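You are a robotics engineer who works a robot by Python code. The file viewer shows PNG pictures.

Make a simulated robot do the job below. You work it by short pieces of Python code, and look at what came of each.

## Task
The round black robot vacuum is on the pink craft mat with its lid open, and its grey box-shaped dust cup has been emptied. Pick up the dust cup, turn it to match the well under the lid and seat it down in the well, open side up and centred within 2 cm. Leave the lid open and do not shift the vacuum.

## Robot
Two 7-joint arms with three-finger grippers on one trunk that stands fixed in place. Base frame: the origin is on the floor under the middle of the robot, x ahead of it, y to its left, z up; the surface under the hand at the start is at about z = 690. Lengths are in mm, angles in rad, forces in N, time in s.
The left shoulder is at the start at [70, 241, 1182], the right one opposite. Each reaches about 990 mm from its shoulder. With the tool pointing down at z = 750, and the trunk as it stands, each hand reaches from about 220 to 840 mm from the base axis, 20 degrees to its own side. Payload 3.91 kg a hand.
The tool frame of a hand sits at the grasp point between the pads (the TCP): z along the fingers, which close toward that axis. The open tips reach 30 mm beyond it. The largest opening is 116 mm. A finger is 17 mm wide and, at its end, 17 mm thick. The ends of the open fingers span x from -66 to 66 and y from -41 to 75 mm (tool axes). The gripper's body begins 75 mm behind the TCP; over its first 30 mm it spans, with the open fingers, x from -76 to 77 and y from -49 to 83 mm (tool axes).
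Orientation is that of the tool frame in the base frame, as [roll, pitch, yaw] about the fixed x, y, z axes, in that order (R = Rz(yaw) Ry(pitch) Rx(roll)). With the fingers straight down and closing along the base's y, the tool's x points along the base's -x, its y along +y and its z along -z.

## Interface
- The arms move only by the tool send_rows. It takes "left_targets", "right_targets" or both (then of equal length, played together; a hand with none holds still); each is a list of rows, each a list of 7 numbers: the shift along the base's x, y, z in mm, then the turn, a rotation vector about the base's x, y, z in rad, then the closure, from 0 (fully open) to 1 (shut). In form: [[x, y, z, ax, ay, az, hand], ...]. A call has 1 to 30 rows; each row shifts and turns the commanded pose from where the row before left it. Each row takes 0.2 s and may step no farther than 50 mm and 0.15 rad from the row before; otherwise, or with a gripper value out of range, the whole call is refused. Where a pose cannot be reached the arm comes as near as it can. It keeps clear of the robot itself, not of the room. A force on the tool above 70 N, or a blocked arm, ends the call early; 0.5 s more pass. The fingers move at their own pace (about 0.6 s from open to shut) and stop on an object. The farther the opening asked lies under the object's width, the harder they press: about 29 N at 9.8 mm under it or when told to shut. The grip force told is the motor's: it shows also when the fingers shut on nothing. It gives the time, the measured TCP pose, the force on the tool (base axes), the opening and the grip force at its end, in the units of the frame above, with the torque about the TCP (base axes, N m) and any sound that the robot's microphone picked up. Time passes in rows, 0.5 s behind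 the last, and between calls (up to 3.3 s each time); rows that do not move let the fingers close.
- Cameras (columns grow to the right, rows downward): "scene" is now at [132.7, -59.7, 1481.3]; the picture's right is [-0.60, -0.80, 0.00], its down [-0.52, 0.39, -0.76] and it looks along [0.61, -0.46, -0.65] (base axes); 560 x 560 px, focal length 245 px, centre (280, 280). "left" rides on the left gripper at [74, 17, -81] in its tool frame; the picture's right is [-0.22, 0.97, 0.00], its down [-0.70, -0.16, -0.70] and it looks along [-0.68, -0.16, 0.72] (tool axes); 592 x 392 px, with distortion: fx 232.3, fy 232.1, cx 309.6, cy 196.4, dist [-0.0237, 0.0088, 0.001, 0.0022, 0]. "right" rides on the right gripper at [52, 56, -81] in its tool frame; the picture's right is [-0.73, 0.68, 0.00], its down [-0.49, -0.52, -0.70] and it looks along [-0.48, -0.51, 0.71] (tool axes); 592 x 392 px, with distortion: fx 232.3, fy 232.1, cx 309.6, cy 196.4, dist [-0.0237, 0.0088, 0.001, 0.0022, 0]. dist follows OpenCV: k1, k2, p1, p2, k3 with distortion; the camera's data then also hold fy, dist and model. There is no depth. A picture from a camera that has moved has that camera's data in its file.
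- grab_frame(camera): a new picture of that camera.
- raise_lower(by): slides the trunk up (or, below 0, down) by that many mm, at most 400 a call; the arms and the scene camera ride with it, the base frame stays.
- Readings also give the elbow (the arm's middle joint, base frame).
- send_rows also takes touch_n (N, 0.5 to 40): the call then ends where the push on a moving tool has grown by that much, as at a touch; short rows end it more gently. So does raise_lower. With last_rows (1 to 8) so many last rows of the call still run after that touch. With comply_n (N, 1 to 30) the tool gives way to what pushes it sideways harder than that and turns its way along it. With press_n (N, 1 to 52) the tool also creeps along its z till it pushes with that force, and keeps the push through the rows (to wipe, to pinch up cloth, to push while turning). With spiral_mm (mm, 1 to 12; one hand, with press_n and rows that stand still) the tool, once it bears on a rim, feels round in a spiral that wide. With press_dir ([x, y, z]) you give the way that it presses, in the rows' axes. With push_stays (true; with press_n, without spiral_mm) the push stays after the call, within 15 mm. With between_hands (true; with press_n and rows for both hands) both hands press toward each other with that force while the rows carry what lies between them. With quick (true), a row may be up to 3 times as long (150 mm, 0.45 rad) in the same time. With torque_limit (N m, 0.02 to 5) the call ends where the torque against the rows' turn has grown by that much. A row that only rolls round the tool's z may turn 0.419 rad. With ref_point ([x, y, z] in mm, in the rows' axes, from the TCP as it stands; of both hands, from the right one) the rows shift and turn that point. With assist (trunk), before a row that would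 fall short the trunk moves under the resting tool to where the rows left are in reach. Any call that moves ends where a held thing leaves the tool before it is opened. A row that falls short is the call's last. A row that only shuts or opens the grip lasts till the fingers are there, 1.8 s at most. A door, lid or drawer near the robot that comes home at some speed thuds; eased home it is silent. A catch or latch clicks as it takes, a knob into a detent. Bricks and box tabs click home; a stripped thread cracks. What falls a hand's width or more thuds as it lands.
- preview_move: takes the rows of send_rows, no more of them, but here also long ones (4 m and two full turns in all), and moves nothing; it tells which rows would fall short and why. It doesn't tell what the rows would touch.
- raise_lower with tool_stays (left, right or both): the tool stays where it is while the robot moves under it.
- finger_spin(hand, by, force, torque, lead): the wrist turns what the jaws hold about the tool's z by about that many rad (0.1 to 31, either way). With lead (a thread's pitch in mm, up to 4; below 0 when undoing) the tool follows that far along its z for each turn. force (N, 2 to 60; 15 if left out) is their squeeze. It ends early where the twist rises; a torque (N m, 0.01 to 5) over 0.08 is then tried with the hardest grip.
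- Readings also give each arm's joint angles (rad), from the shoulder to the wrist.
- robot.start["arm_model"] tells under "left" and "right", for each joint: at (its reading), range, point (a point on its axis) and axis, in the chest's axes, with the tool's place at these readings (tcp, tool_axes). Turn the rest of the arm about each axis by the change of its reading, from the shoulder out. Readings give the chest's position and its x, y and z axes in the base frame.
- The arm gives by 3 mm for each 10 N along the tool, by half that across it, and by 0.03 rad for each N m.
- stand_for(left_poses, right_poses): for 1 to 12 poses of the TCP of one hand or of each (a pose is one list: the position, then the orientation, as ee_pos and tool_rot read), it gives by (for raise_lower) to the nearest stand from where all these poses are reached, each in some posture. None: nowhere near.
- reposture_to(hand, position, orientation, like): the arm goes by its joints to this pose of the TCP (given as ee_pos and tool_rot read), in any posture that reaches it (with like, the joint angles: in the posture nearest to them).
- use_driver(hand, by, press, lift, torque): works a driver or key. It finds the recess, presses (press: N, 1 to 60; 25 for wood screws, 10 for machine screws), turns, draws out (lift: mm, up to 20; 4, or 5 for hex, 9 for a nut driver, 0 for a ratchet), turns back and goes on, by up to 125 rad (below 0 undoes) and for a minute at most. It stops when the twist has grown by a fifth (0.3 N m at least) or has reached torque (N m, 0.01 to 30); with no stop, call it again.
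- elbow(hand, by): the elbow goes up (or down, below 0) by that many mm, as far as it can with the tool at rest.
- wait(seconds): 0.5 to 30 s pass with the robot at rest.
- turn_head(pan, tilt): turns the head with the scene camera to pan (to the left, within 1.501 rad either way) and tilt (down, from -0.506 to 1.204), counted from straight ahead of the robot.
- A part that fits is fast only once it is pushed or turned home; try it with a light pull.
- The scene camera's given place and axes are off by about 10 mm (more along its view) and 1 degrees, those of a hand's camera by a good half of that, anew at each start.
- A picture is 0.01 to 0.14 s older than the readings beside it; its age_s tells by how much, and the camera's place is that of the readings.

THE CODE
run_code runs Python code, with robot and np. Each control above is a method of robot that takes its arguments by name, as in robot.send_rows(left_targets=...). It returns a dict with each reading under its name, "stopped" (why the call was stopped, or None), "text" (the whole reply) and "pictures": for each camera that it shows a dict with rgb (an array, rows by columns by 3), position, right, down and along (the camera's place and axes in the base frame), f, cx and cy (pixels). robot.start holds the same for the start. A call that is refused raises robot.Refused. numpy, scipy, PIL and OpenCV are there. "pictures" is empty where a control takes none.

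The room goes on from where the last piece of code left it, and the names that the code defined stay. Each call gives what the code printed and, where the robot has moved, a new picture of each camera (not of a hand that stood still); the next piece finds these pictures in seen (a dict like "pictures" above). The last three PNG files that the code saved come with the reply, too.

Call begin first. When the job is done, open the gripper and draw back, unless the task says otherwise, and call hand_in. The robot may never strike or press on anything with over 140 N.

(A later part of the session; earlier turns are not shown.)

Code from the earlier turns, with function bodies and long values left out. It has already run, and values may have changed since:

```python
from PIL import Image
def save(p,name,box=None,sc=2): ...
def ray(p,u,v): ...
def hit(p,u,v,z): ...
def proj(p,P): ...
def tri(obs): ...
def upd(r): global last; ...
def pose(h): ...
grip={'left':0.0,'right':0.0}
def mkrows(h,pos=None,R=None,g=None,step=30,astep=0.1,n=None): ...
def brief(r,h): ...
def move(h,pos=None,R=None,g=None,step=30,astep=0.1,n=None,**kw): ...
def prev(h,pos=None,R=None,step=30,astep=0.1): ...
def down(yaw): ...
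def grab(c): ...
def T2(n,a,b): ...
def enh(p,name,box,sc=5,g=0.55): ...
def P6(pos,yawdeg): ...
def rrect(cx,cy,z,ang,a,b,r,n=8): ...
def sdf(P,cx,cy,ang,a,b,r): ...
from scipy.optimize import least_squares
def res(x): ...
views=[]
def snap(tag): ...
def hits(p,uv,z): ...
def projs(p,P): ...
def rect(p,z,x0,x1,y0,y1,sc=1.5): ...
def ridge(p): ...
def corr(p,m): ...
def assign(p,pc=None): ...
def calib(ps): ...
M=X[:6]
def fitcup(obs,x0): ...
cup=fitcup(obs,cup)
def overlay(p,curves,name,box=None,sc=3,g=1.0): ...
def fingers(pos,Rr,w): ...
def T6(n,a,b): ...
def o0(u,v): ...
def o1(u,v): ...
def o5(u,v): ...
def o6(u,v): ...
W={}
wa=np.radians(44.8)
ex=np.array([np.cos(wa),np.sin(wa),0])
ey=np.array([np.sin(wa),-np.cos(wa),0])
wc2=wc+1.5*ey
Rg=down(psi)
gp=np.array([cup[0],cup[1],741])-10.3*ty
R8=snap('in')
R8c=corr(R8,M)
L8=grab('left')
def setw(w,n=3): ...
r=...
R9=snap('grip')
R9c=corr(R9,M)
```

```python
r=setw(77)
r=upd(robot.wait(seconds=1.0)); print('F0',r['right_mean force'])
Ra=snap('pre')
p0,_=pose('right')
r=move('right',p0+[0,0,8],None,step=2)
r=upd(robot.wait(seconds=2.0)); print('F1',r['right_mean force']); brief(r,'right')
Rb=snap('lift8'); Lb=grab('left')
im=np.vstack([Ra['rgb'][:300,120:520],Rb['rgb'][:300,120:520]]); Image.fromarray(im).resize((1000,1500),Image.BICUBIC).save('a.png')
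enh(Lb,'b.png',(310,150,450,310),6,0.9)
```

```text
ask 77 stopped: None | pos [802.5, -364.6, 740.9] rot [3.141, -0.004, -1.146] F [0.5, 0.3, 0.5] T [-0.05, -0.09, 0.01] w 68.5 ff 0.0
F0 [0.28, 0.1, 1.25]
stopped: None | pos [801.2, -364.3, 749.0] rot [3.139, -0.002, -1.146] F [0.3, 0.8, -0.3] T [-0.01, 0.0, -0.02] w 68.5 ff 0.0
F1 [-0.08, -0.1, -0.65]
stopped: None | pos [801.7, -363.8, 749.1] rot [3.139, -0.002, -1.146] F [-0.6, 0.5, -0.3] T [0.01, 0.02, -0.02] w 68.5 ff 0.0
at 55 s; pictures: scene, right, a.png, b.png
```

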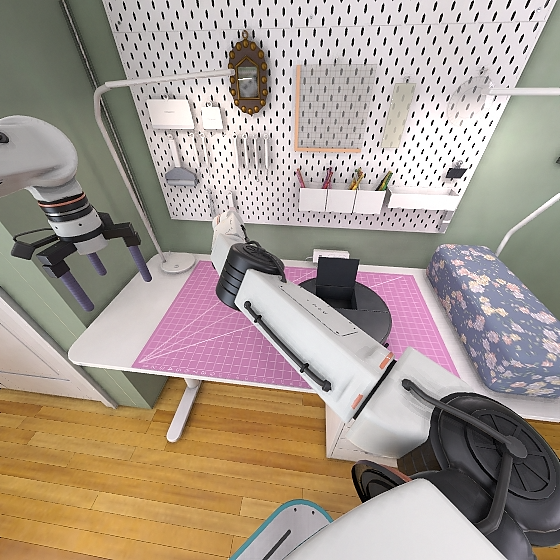

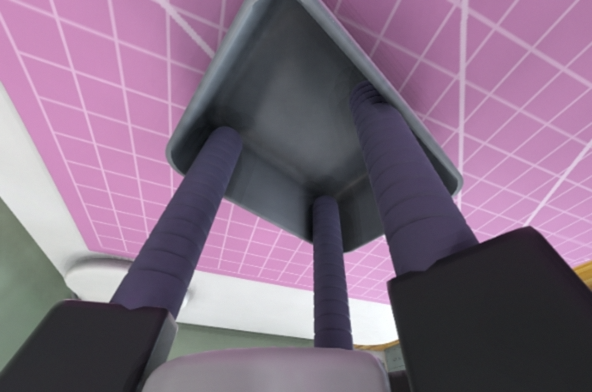

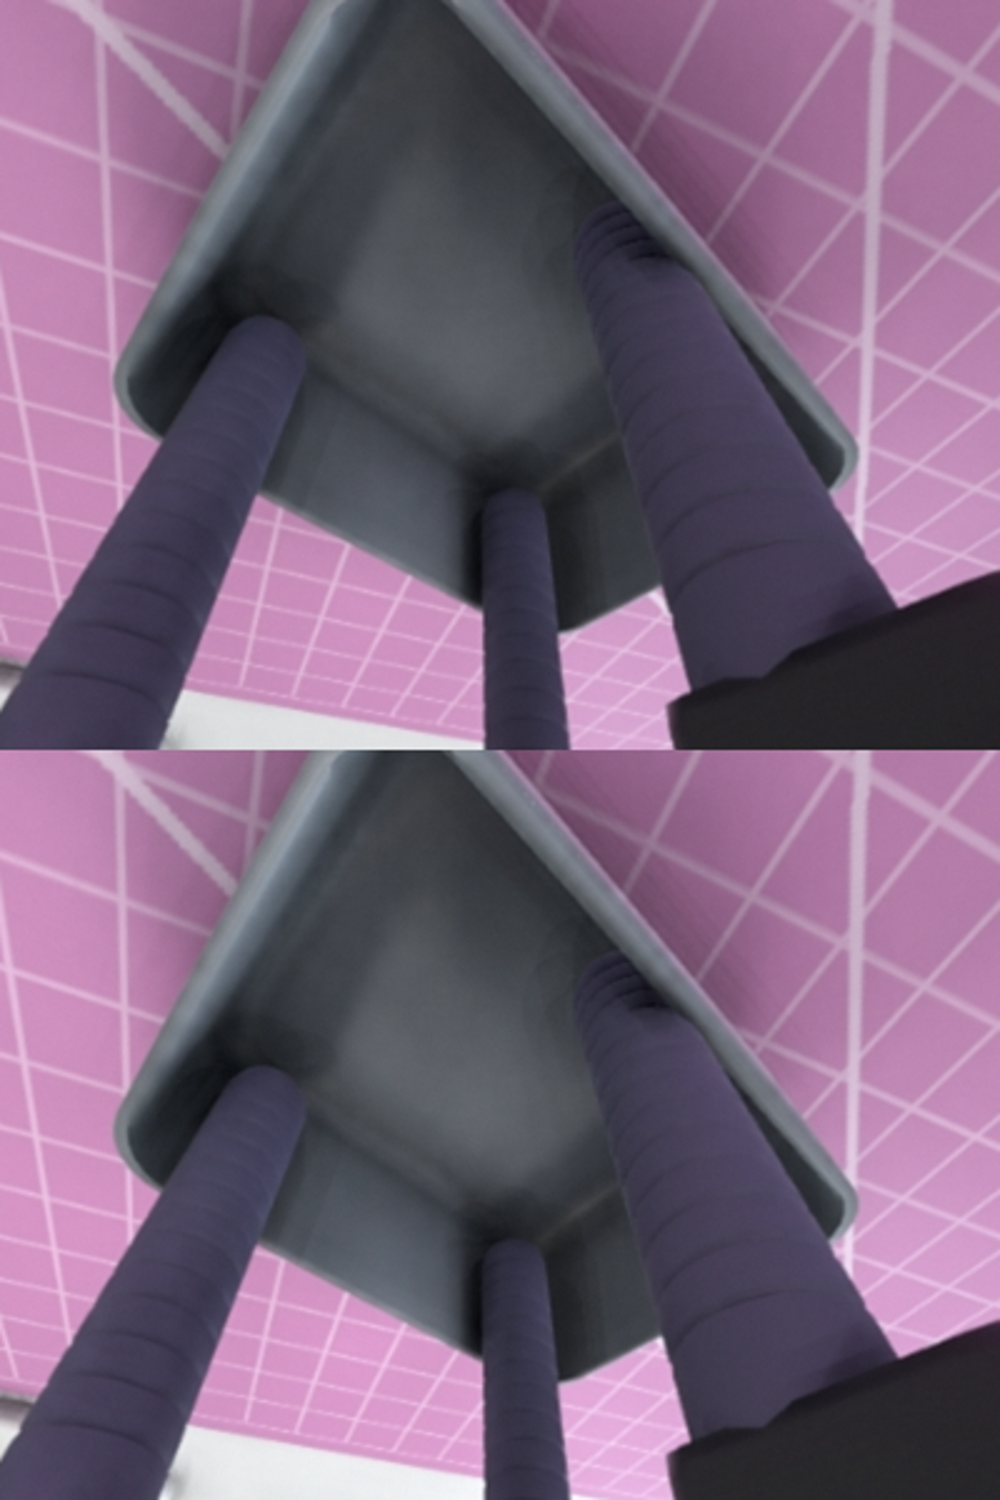

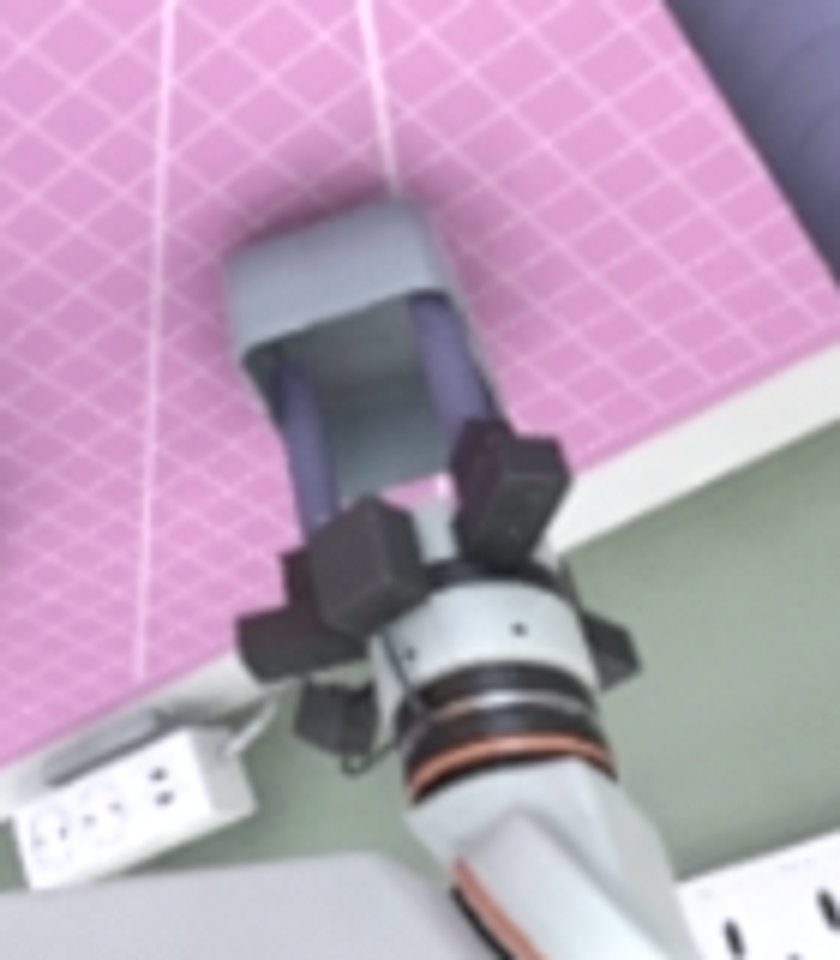

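```python
Rw=down(np.radians(44.8))
p0,_=pose('right')
r=move('right',[795,-365,875],Rg,step=12)
pr=prev('right',[560,-410,875],Rw,step=18,astep=0.07)
if 'every row' in pr['text'] and not r['stopped']:
    r=move('right',[560,-410,875],Rw,step=18,astep=0.07)
    pr=prev('right',[450,-520,875],Rw,step=15)
    if 'every row' in pr['text'] and not r['stopped']:
        r=move('right',[450,-520,875],Rw,step=15)
r=upd(robot.wait(seconds=1.0)); print(r['text'])
Rc=snap('near'); Lc=grab('left')
enh(Rc,'a.png',(100,0,500,300),3,0.7)
save(Lc,'b.png',None,2)
```

```text
stopped: None | pos [795.1, -364.5, 874.7] rot [-3.134, 0.0, -1.147] F [-1.4, 0.0, -0.5] T [-0.04, -0.01, -0.02] w 68.5 ff 0.0
right hand would fall short: row 12, 14, 15, 16, 17, 18 (row 12: the arm would meet the robot's body; short by 12.0 mm and 0.052 rad; another posture of the arm reaches the last pose; with assist the robot looks for a place from which the rows are in reach)
t: 61.3
left_ee_pos: [660.0, -14.9, 1030.0]
left_tool_rot: [-3.133, 0.001, 1.747]
left_force: [0.5, -0.1, 0.7]
left_mean force: [0.07, 0.14, -0.01]
left_ft_torque: [0.03, -0.02, 0.01]
left_gripper_width: 115.9
left_finger_force: 0.1
left_joint angles: [2.281, 0.087, 0.934, 1.168, -0.162, -1.747, -0.07]
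left_elbow: [365.6, 247.2, 1281.1]
right_ee_pos: [795.0, -364.6, 874.5]
right_tool_rot: [-3.134, 0.001, -1.147]
right_force: [0.3, -0.7, -0.4]
right_mean force: [-0.16, 0.09, -0.57]
right_ft_torque: [-0.03, -0.01, -0.01]
right_gripper_width: 68.5
right_finger_force: 0.1
right_joint angles: [1.827, -0.173, -1.073, 0.761, -2.602, 1.747, 0.112]
right_elbow: [433.3, -203.3, 1133.0]
trunk travel left (down, up): [-589.0, 251.0]
chest position: [5.6, -0.7, 1053.0]
chest axes: [[1.0, 0.0, -0.0053], [0.0, 1.0, 0.0007], [0.0053, -0.0007, 1.0]]
head pan, tilt: [-0.649, 0.7]
at 62 s; pictures: scene, right, a.png, b.png
```

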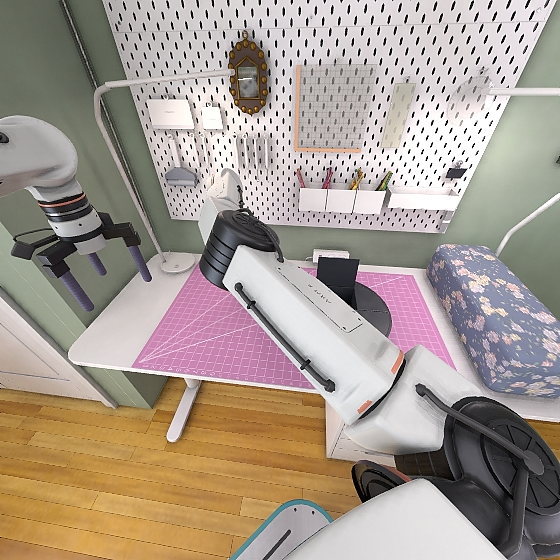

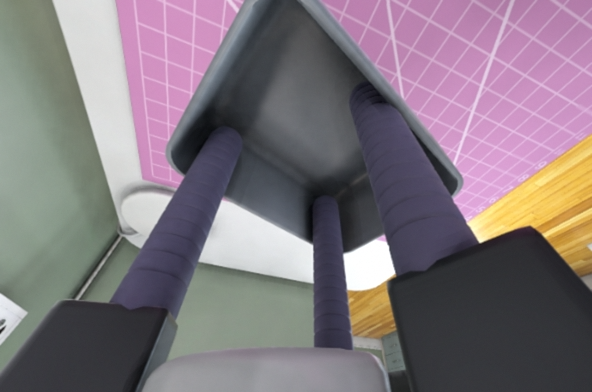

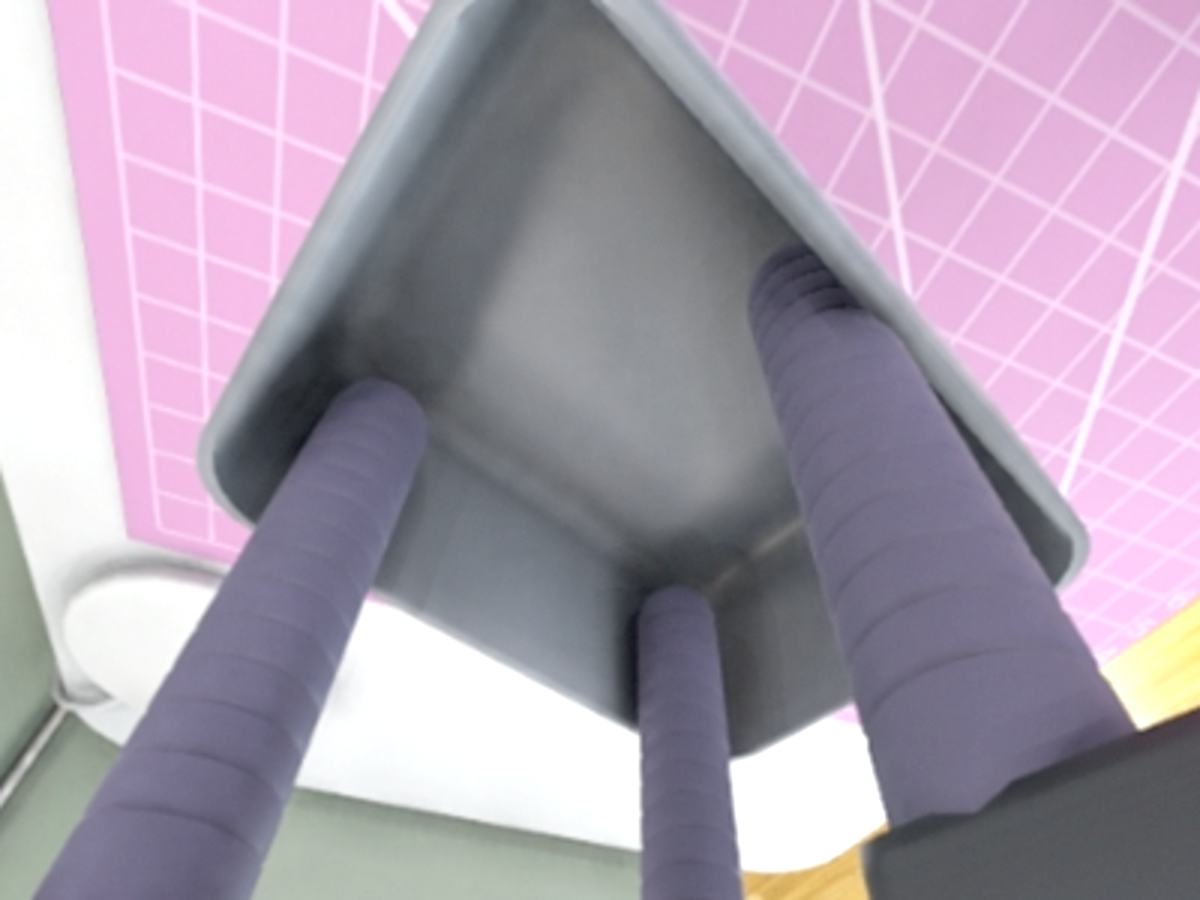

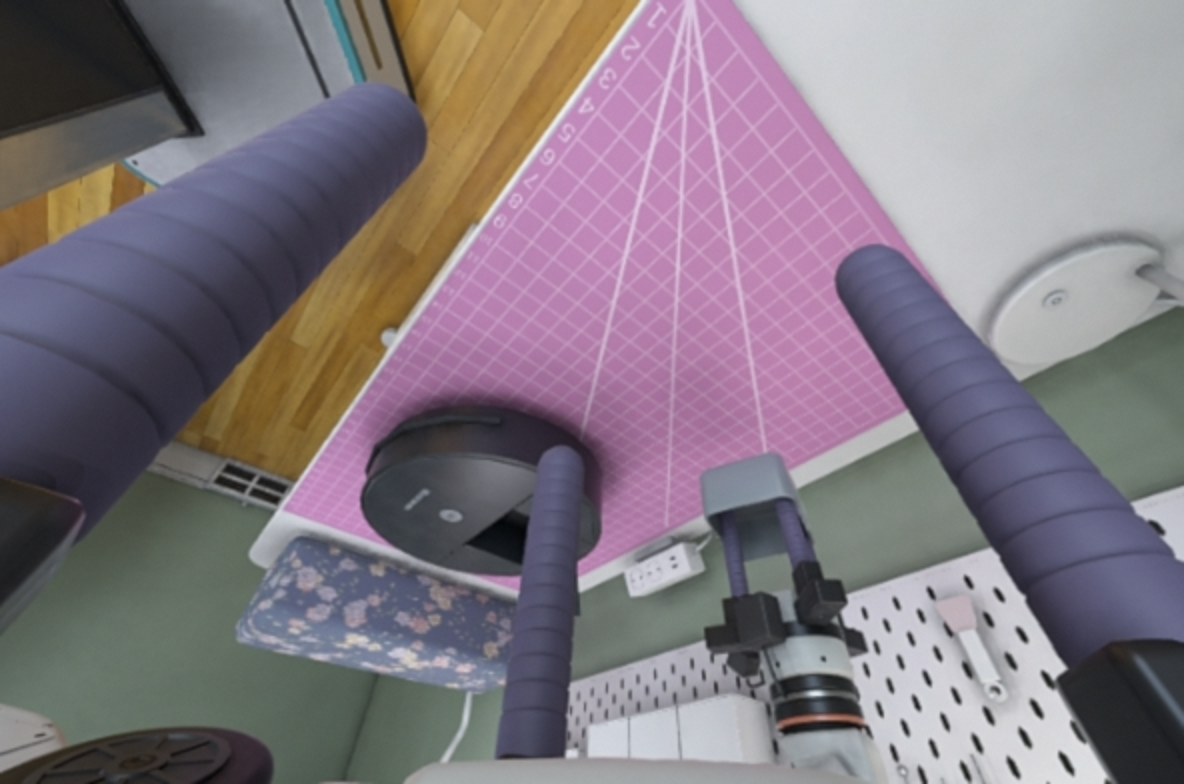

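```python
r=upd(robot.raise_lower(by=130,tool_stays='both')); brief(r,'right'); print(r['chest position'],r['right_joint angles'])
pr=prev('right',[560,-410,875],Rw,step=18,astep=0.07)
if 'every row' in pr['text'] and not r['stopped']:
    r=move('right',[560,-410,875],Rw,step=18,astep=0.07)
    pr=prev('right',[450,-520,875],Rw,step=15)
    if 'every row' in pr['text'] and not r['stopped']:
        r=move('right',[450,-520,875],Rw,step=15)
r=upd(robot.wait(seconds=1.0)); print(r['text'])
Rc=snap('near'); Lc=grab('left')
enh(Rc,'a.png',(100,0,500,300),3,0.7)
save(Lc,'b.png',None,2)
```

```text
stopped: None | pos [795.0, -365.2, 872.8] rot [-3.137, 0.002, -1.148] F [-0.6, 0.0, -1.1] T [0.02, 0.03, -0.01] w 68.5 ff 0.0
[6.6, -1.7, 1181.4] [1.651, -0.157, -1.045, 0.735, -2.459, 1.536, 0.199]
every row is in reach
stopped: None | pos [557.8, -409.3, 876.0] rot [-3.141, -0.003, -2.36] F [-0.5, 0.4, 0.0] T [0.0, -0.01, 0.01] w 68.5 ff 0.1
every row is in reach
stopped: None | pos [450.2, -522.3, 874.9] rot [3.141, -0.001, -2.358] F [-0.3, -0.7, -0.2] T [0.03, 0.01, -0.02] w 68.5 ff 0.1
t: 75.2
left_ee_pos: [659.4, -16.6, 1030.0]
left_tool_rot: [-3.133, 0.001, 1.747]
left_force: [0.1, 0.7, 0.1]
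left_mean force: [-0.16, 0.1, -0.1]
left_ft_torque: [-0.01, -0.01, 0.03]
left_gripper_width: 115.9
left_finger_force: 0.1
left_joint angles: [2.149, 0.103, 0.88, 1.306, -0.382, -1.459, -0.119]
left_elbow: [392.9, 256.1, 1367.2]
right_ee_pos: [450.2, -522.4, 874.8]
right_tool_rot: [3.141, -0.003, -2.36]
right_force: [-0.8, 0.9, -1.3]
right_mean force: [-0.26, 0.28, -0.57]
right_ft_torque: [-0.01, 0.01, 0.04]
right_gripper_width: 68.5
right_finger_force: 0.0
right_joint angles: [2.229, 0.003, -0.759, 1.963, -2.346, 0.81, 0.742]
right_elbow: [376.6, -265.2, 1387.5]
trunk travel left (down, up): [-719.0, 121.0]
chest position: [5.1, -1.0, 1181.1]
chest axes: [[1.0, 0.0, -0.0045], [0.0, 1.0, 0.0013], [0.0045, -0.0013, 1.0]]
head pan, tilt: [-0.649, 0.7]
at 76 s; pictures: scene, right, a.png, b.png
```

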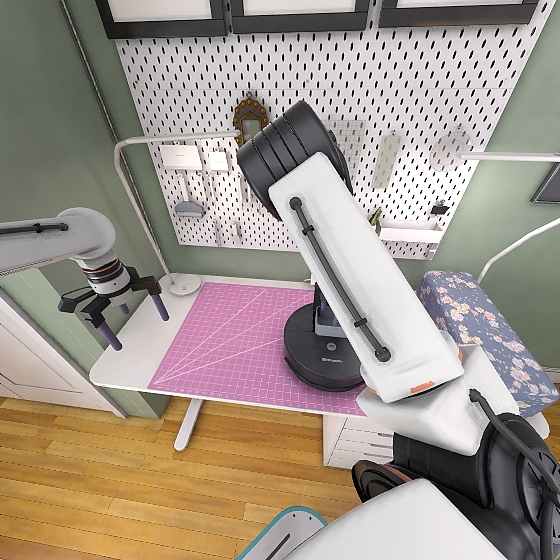

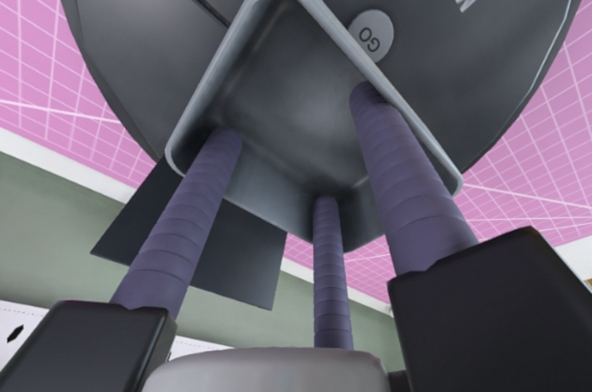

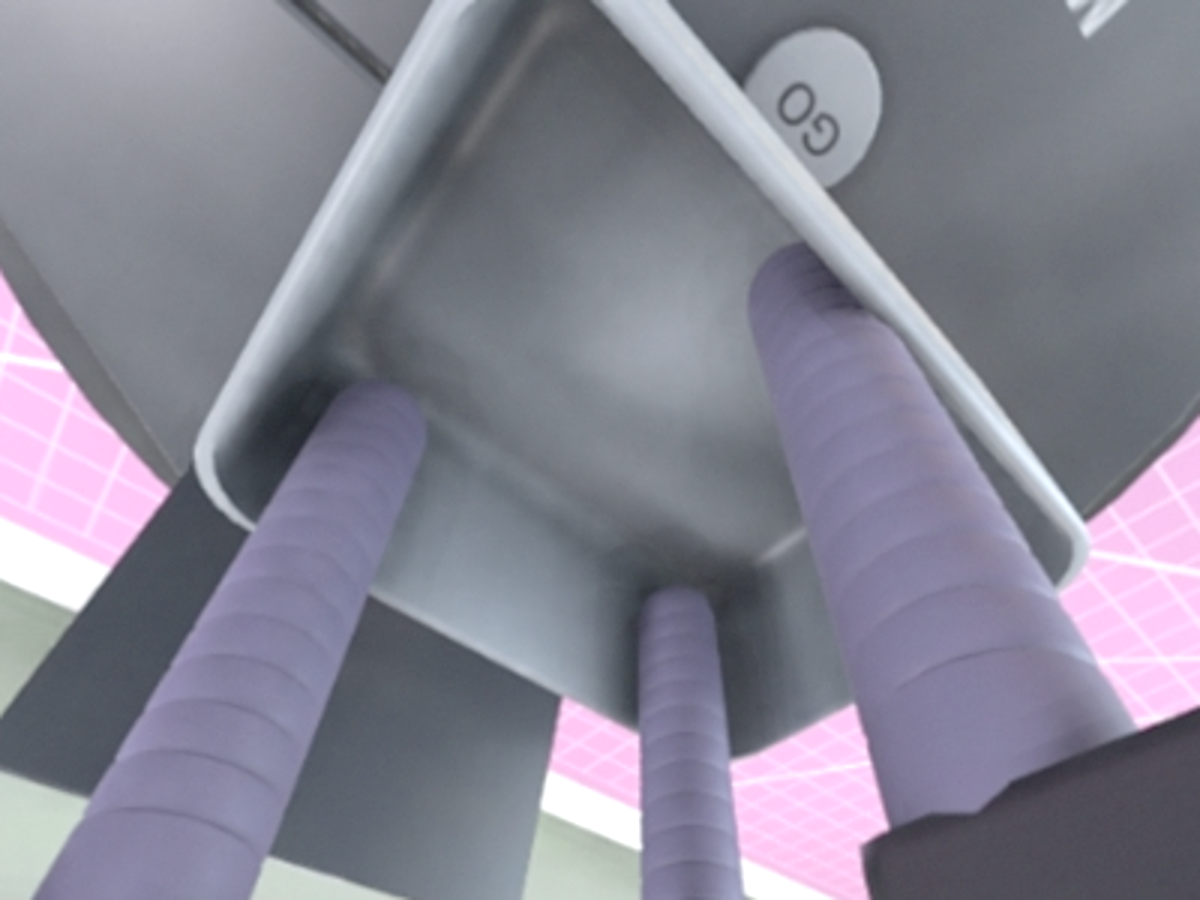

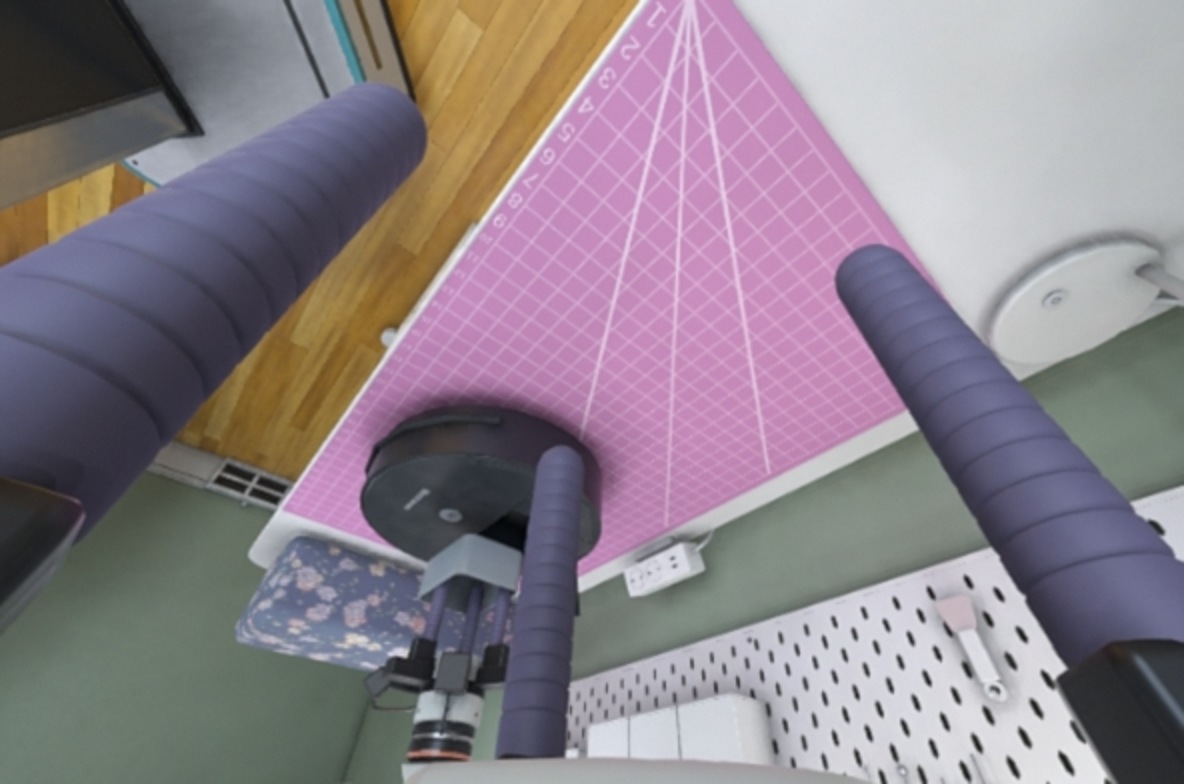

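```python
Rcc=corr(Rc,M)
rimc=[(432,3),(380,97),(300,250),(230,385),(195,455),(215,505),(400,612),(500,665),(620,722),(760,750),(840,709),(1075,578),(1089,540),(1040,465),(900,287),(780,138),(672,3)]
ob=[(Rcc,100+u/3,v/3) for u,v in rimc]
def res(x):
    P=np.array([hit(p,u-.5,v-.5,x[2]) for p,u,v in ob]); return sdf(P,x[0],x[1],x[3],cup[4],cup[5],cup[6])
f=least_squares(res,[443,-515,873,np.radians(44.8)]); print(f.x,np.degrees(f.x[3]),np.round(f.fun,1))
cin=Rc['R'].inv().apply(f.x[:3]-Rc['tcp']); print('cup in tool',cin,'yaw',np.degrees(Rc['R'].as_euler('xyz')[2])+180)
print('GO now',hit(Rcc,100+812/3-.5,108/3-.5,778.5),'lidL',hit(Rcc,272.5,310,883))
tgt=wc2-0.5*ey-Rw.apply([cin[0],cin[1],0]); tgt[2]=845; print(tgt)
r=move('right',tgt,Rw,step=6,touch_n=3)
pr=prev('left',[660,-130,980],down(np.radians(-115)))
if 'every row' in pr['text']: move('left',[660,-130,980],down(np.radians(-115)))
r=upd(robot.wait(seconds=0.5)); brief(r,'right')
Rd=snap('over'); Ld=grab('left'); Rdc=corr(Rd,M)
wellc=[(rrect(wc2[0],wc2[1],775,wa,129,99,0.1),(255,0,0))]
def cupcurves(v):
    c=v['tcp']+v['R'].apply(cin); a=v['R'].as_euler('xyz')[2]
    return [(rrect(c[0],c[1],c[2],a,*cup[4:]),(0,255,0)),(rrect(c[0],c[1],c[2]-52,a,*cup[4:]),(255,255,0))]
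overlay(Rdc,wellc+cupcurves(Rd)+[(np.array([W['lidL'],W['lidR']]),(0,255,255))],'a.png',None,2.5,0.7)
save(Ld,'b.png',None,2.5)
```

```text
[ 444.269 -515.654  875.359    0.772] 44.20763403834415 [-0.1 -0.1 -0.5 -0.9 -0.5  0.7  1.2  1.1 -0.6 -0.7 -0.5 -0.5 -0.3  0.5
  0.7  0.8  0.9]
cup in tool [-0.54   8.966 -0.555] yaw 44.78196034912574
GO now [ 409.691 -480.69   778.5  ] lidL [ 585.735 -560.695  883.   ]
[ 490.269 -563.383  845.   ]
stopped: None | pos [492.1, -561.7, 846.2] rot [3.141, -0.003, -2.36] F [0.1, -0.5, -0.4] T [0.0, 0.01, -0.03] w 68.5 ff 0.1
every row is in reach
stopped: None | pos [659.7, -130.8, 980.9] rot [3.136, 0.0, 1.13] F [0.3, 0.5, -0.4] T [0.0, 0.0, 0.01] w 115.9 ff 0.0
stopped: None | pos [492.0, -562.2, 846.6] rot [3.138, 0.005, -2.361] F [-0.3, 0.4, 0.0] T [-0.03, -0.01, 0.03] w 68.5 ff 0.1
at 84 s; pictures: scene, right, left, a.png, b.png
```

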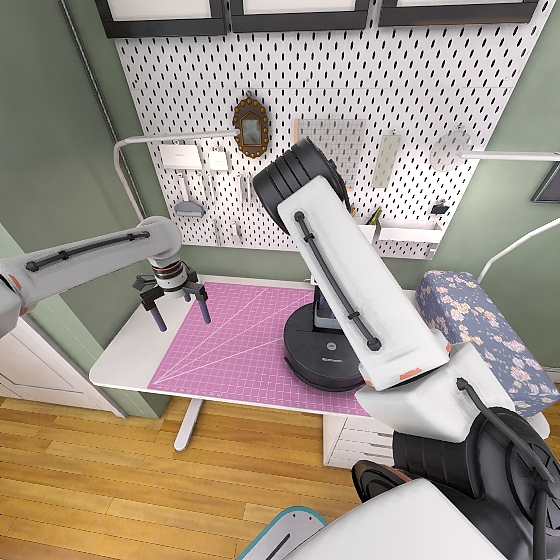

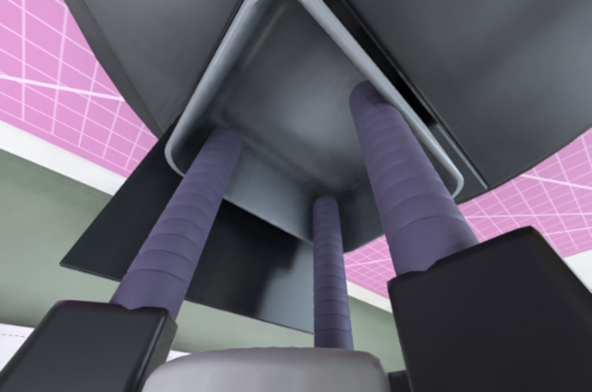

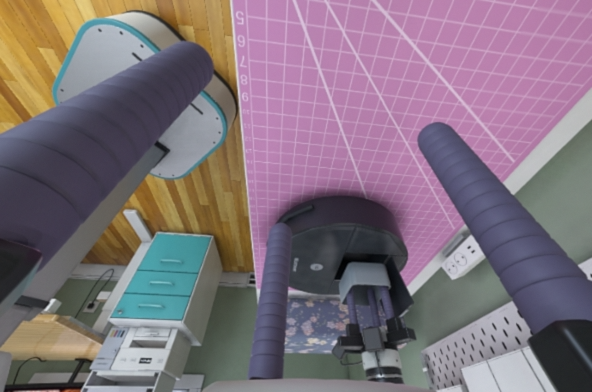

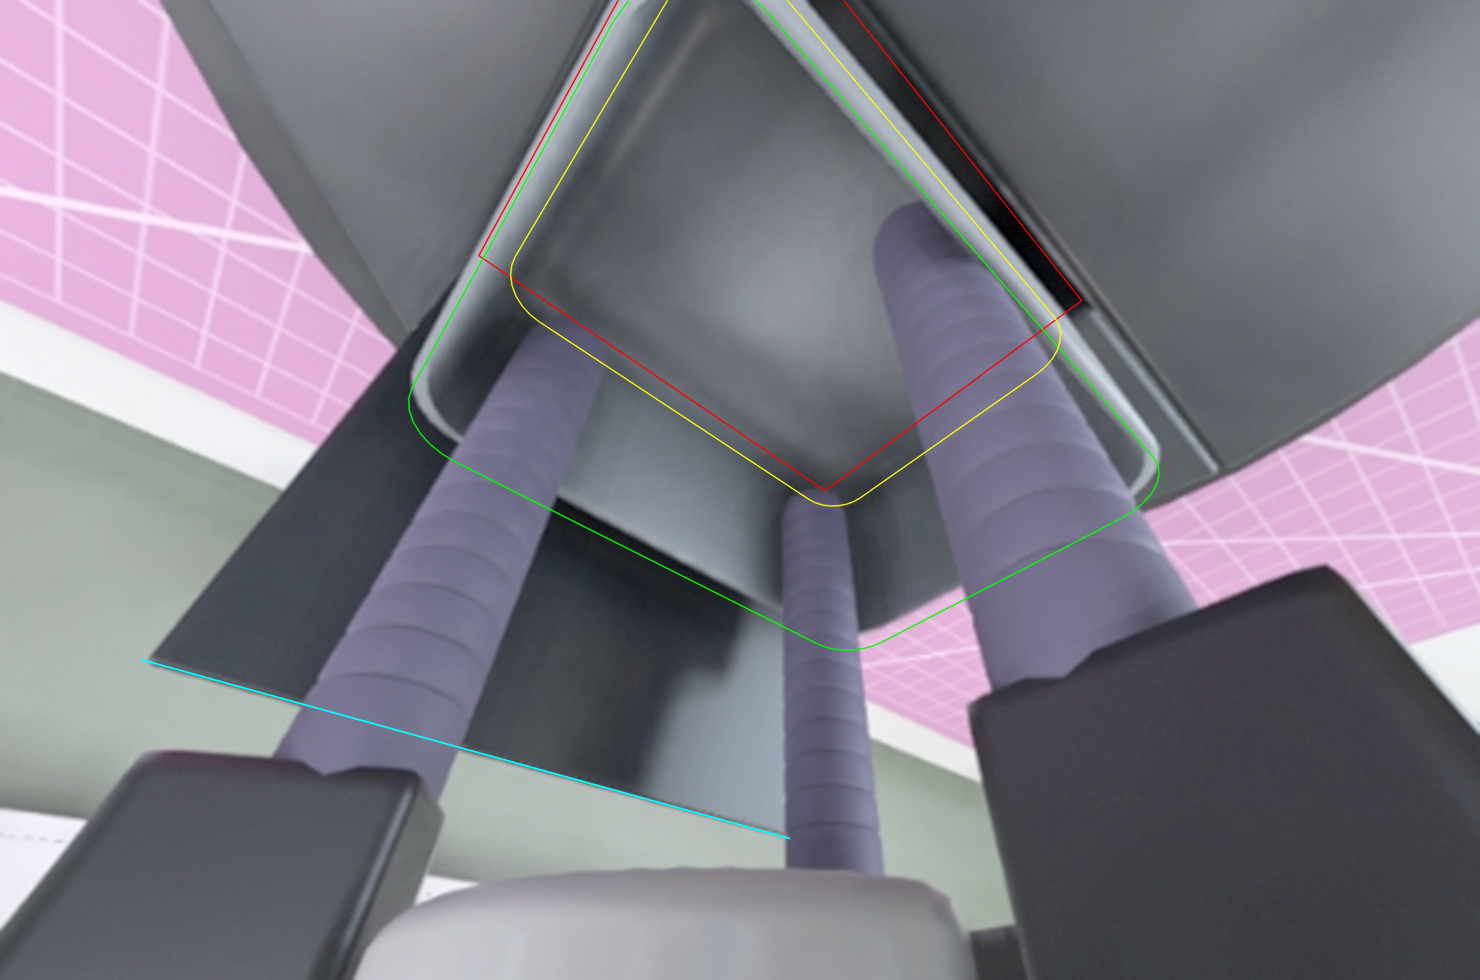

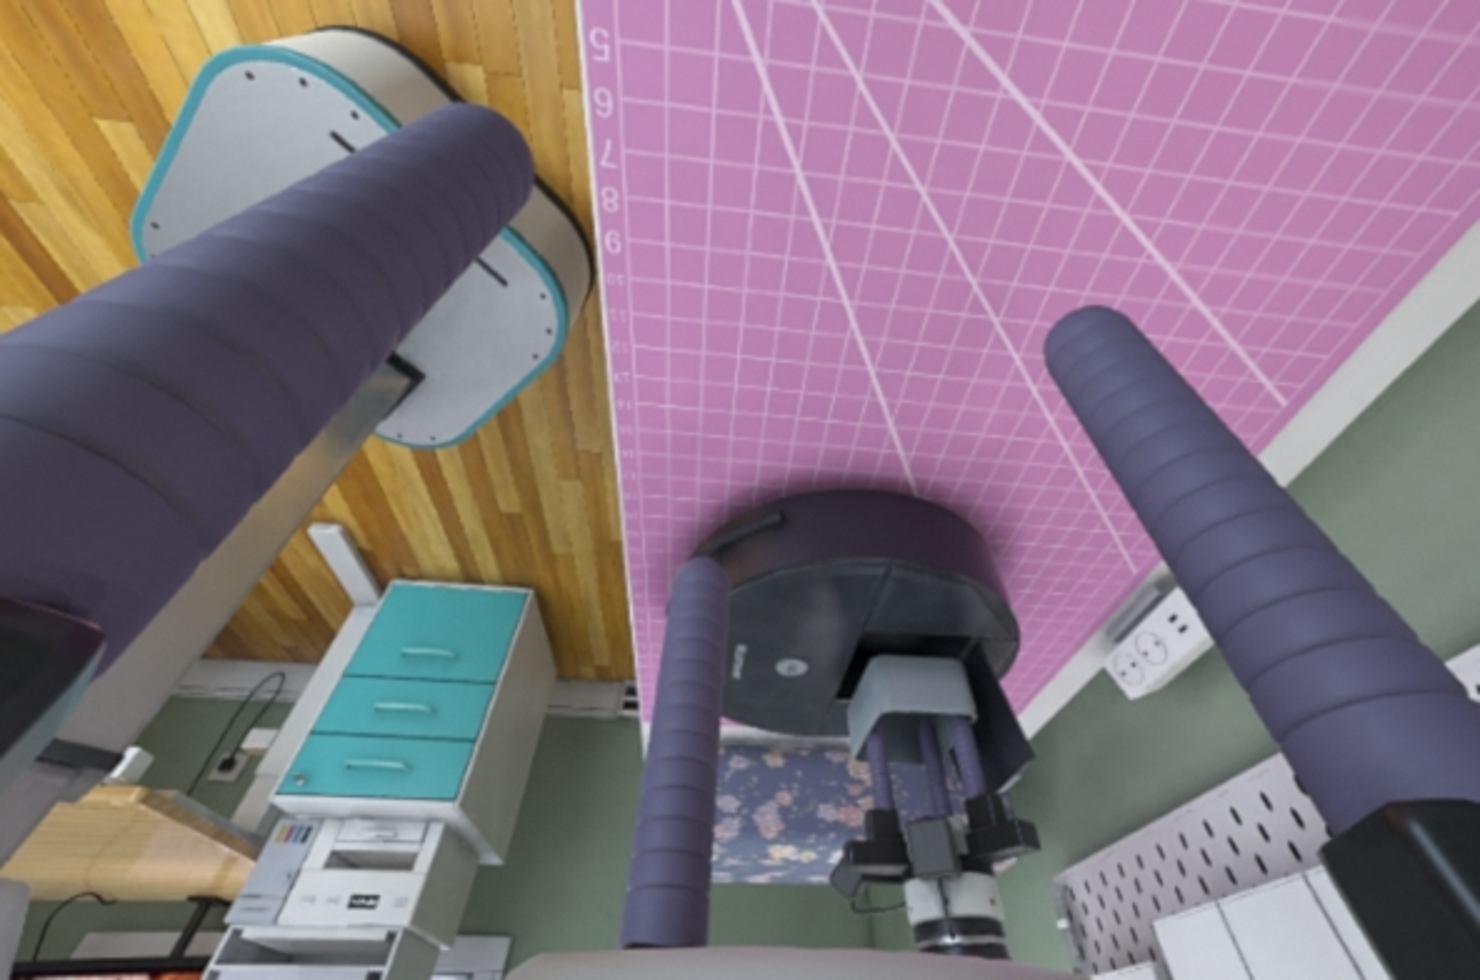

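```python
for v in views:
    C=np.c_[v['right'],v['down'],v['along']]
    print(v['tag'],v['R'].inv().apply(v['position']-v['tcp']),v['R'].inv().apply(v['along']),v['R'].inv().apply(v['right']))
ob=[(Rdc,100+u/3,v/3) for u,v in rimc]
f=least_squares(res,[484,-557,845,np.radians(44.8)]); print(f.x,np.degrees(f.x[3]),np.round(f.fun,1))
print('cup rel well',(f.x[:3]-wc2)@ex,(f.x[:3]-wc2)@ey, Rd['R'].inv().apply(f.x[:3]-Rd['tcp']))
overlay(Rcc,cupcurves(Rc),'a.png',(100,0,500,300),3,0.7)
enh(Ld,'b.png',(310,230,440,370),7,0.6)
```

```text
cup115 [ 52.427  54.921 -81.847] [-0.476 -0.512  0.715] [-0.731  0.682  0.001]
well_hi [ 51.096  53.298 -80.899] [-0.477 -0.512  0.714] [-0.732  0.682 -0.   ]
well_lo [ 50.668  54.548 -79.203] [-0.476 -0.512  0.715] [-0.732  0.681  0.001]
above [ 53.891  55.521 -81.528] [-0.476 -0.511  0.716] [-0.731  0.683  0.001]
in [ 52.531  55.163 -83.183] [-0.476 -0.512  0.715] [-0.733  0.68  -0.001]
grip [ 52.288  54.906 -81.963] [-0.474 -0.515  0.714] [-0.734  0.679  0.003]
pre [ 52.32   54.956 -81.859] [-0.475 -0.515  0.714] [-0.734  0.679  0.002]
lift8 [ 53.039  56.065 -79.949] [-0.475 -0.514  0.715] [-0.733  0.681  0.003]
near [ 52.466  55.563 -81.277] [-0.477 -0.511  0.715] [-0.732  0.681 -0.001]
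near [ 50.3    53.245 -81.918] [-0.476 -0.513  0.715] [-0.733  0.68  -0.   ]
over [ 52.053  55.471 -79.362] [-0.476 -0.512  0.715] [-0.732  0.681  0.001]
[ 483.332 -554.811  844.767    0.771] 44.15114578514194 [ 0.1  0.1 -0.3 -0.8 -0.5  0.3  1.   1.  -0.5 -0.6 -0.3 -0.4 -0.4  0.3
  0.6  0.6  0.7]
cup rel well 0.5776557280069952 -2.5039152042529325 [ 0.968 11.343  1.869]
at 84 s; pictures: a.png, b.png
```

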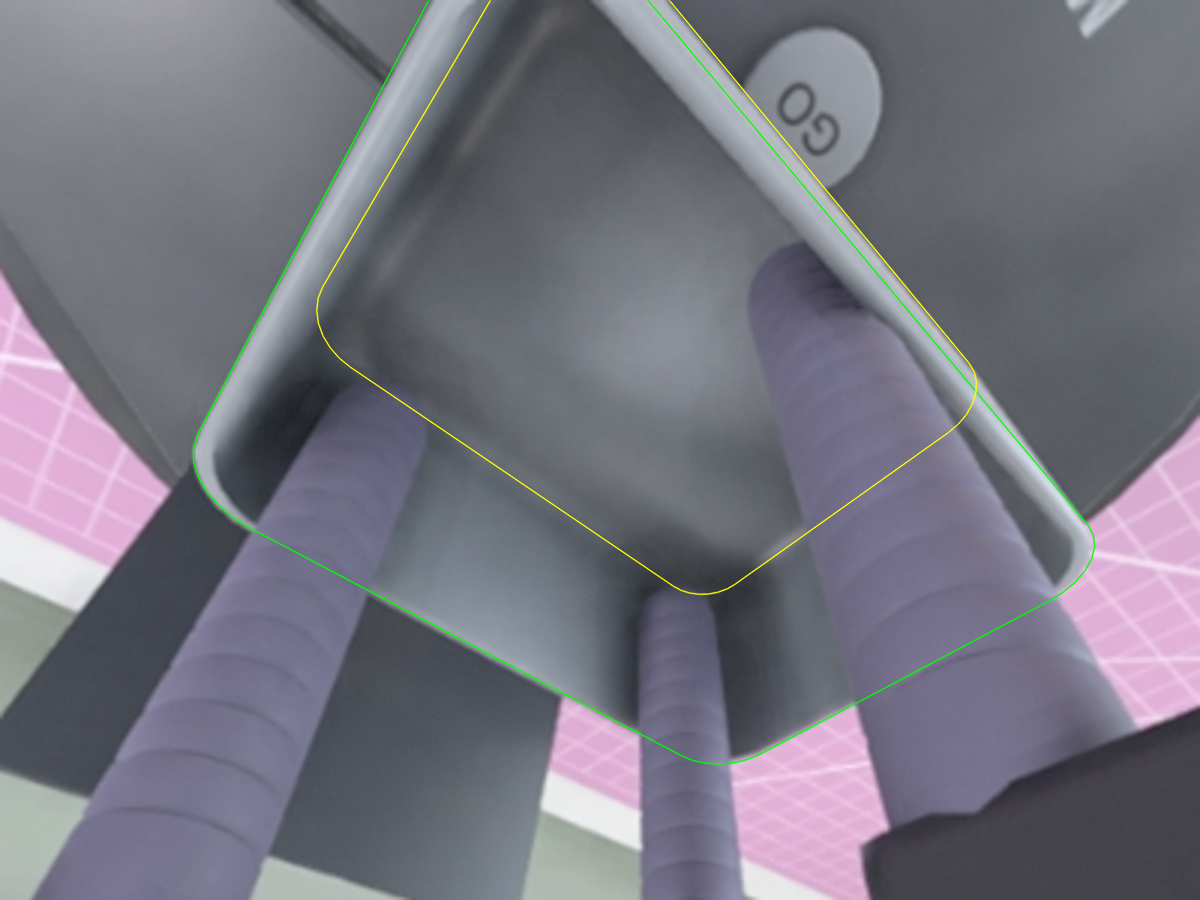

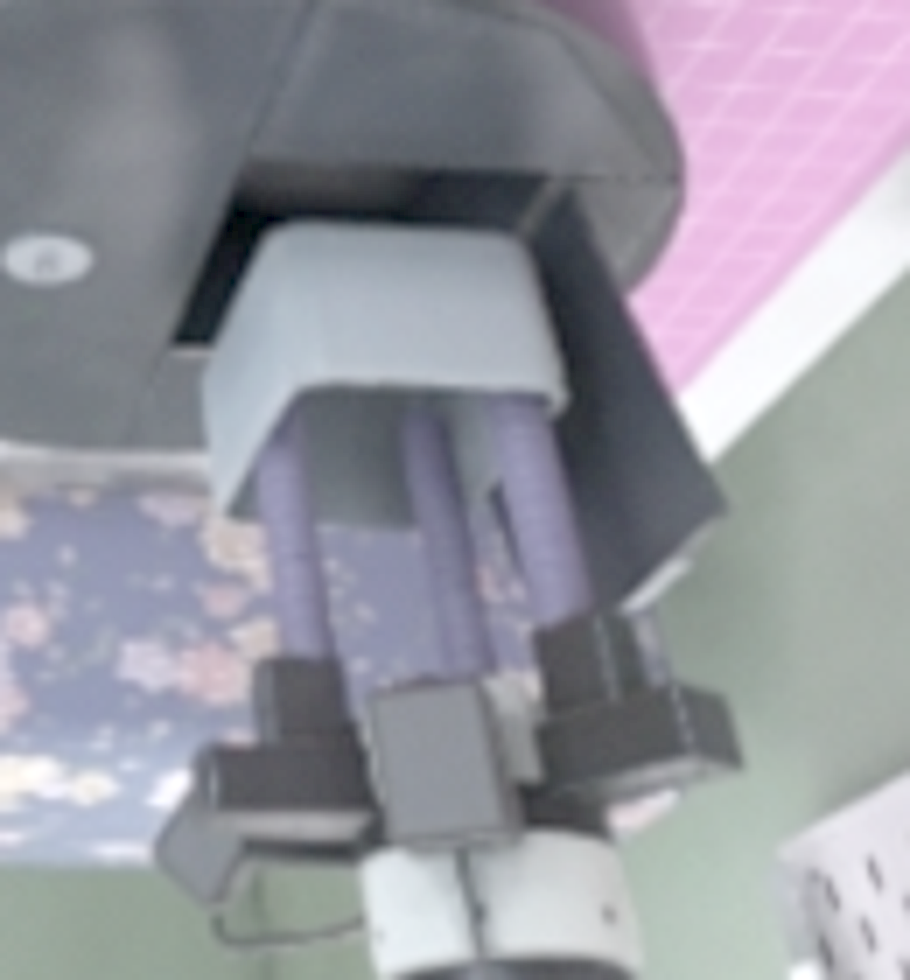

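```python
t2=np.array([491.3,-563.0,798.0])
r=move('right',t2,Rw,step=3,touch_n=2.5)
r=upd(robot.wait(seconds=1.0)); brief(r,'right'); print(r['right_mean force'])
Re=snap('half'); Le=grab('left')
enh(Re,'a.png',(0,0,592,392),2,0.65)
enh(Le,'b.png',(310,230,440,370),7,0.6)
```

```text
stopped: None | pos [489.6, -562.5, 795.4] rot [-3.139, -0.002, -2.362] F [-0.2, -0.4, -0.5] T [-0.01, -0.01, 0.03] w 68.5 ff 0.1
stopped: None | pos [489.6, -562.4, 795.5] rot [-3.138, -0.002, -2.362] F [0.2, 0.7, -0.2] T [-0.04, 0.03, -0.02] w 68.5 ff 0.1
[-0.2, 0.28, -0.66]
at 91 s; pictures: scene, right, a.png, b.png
```

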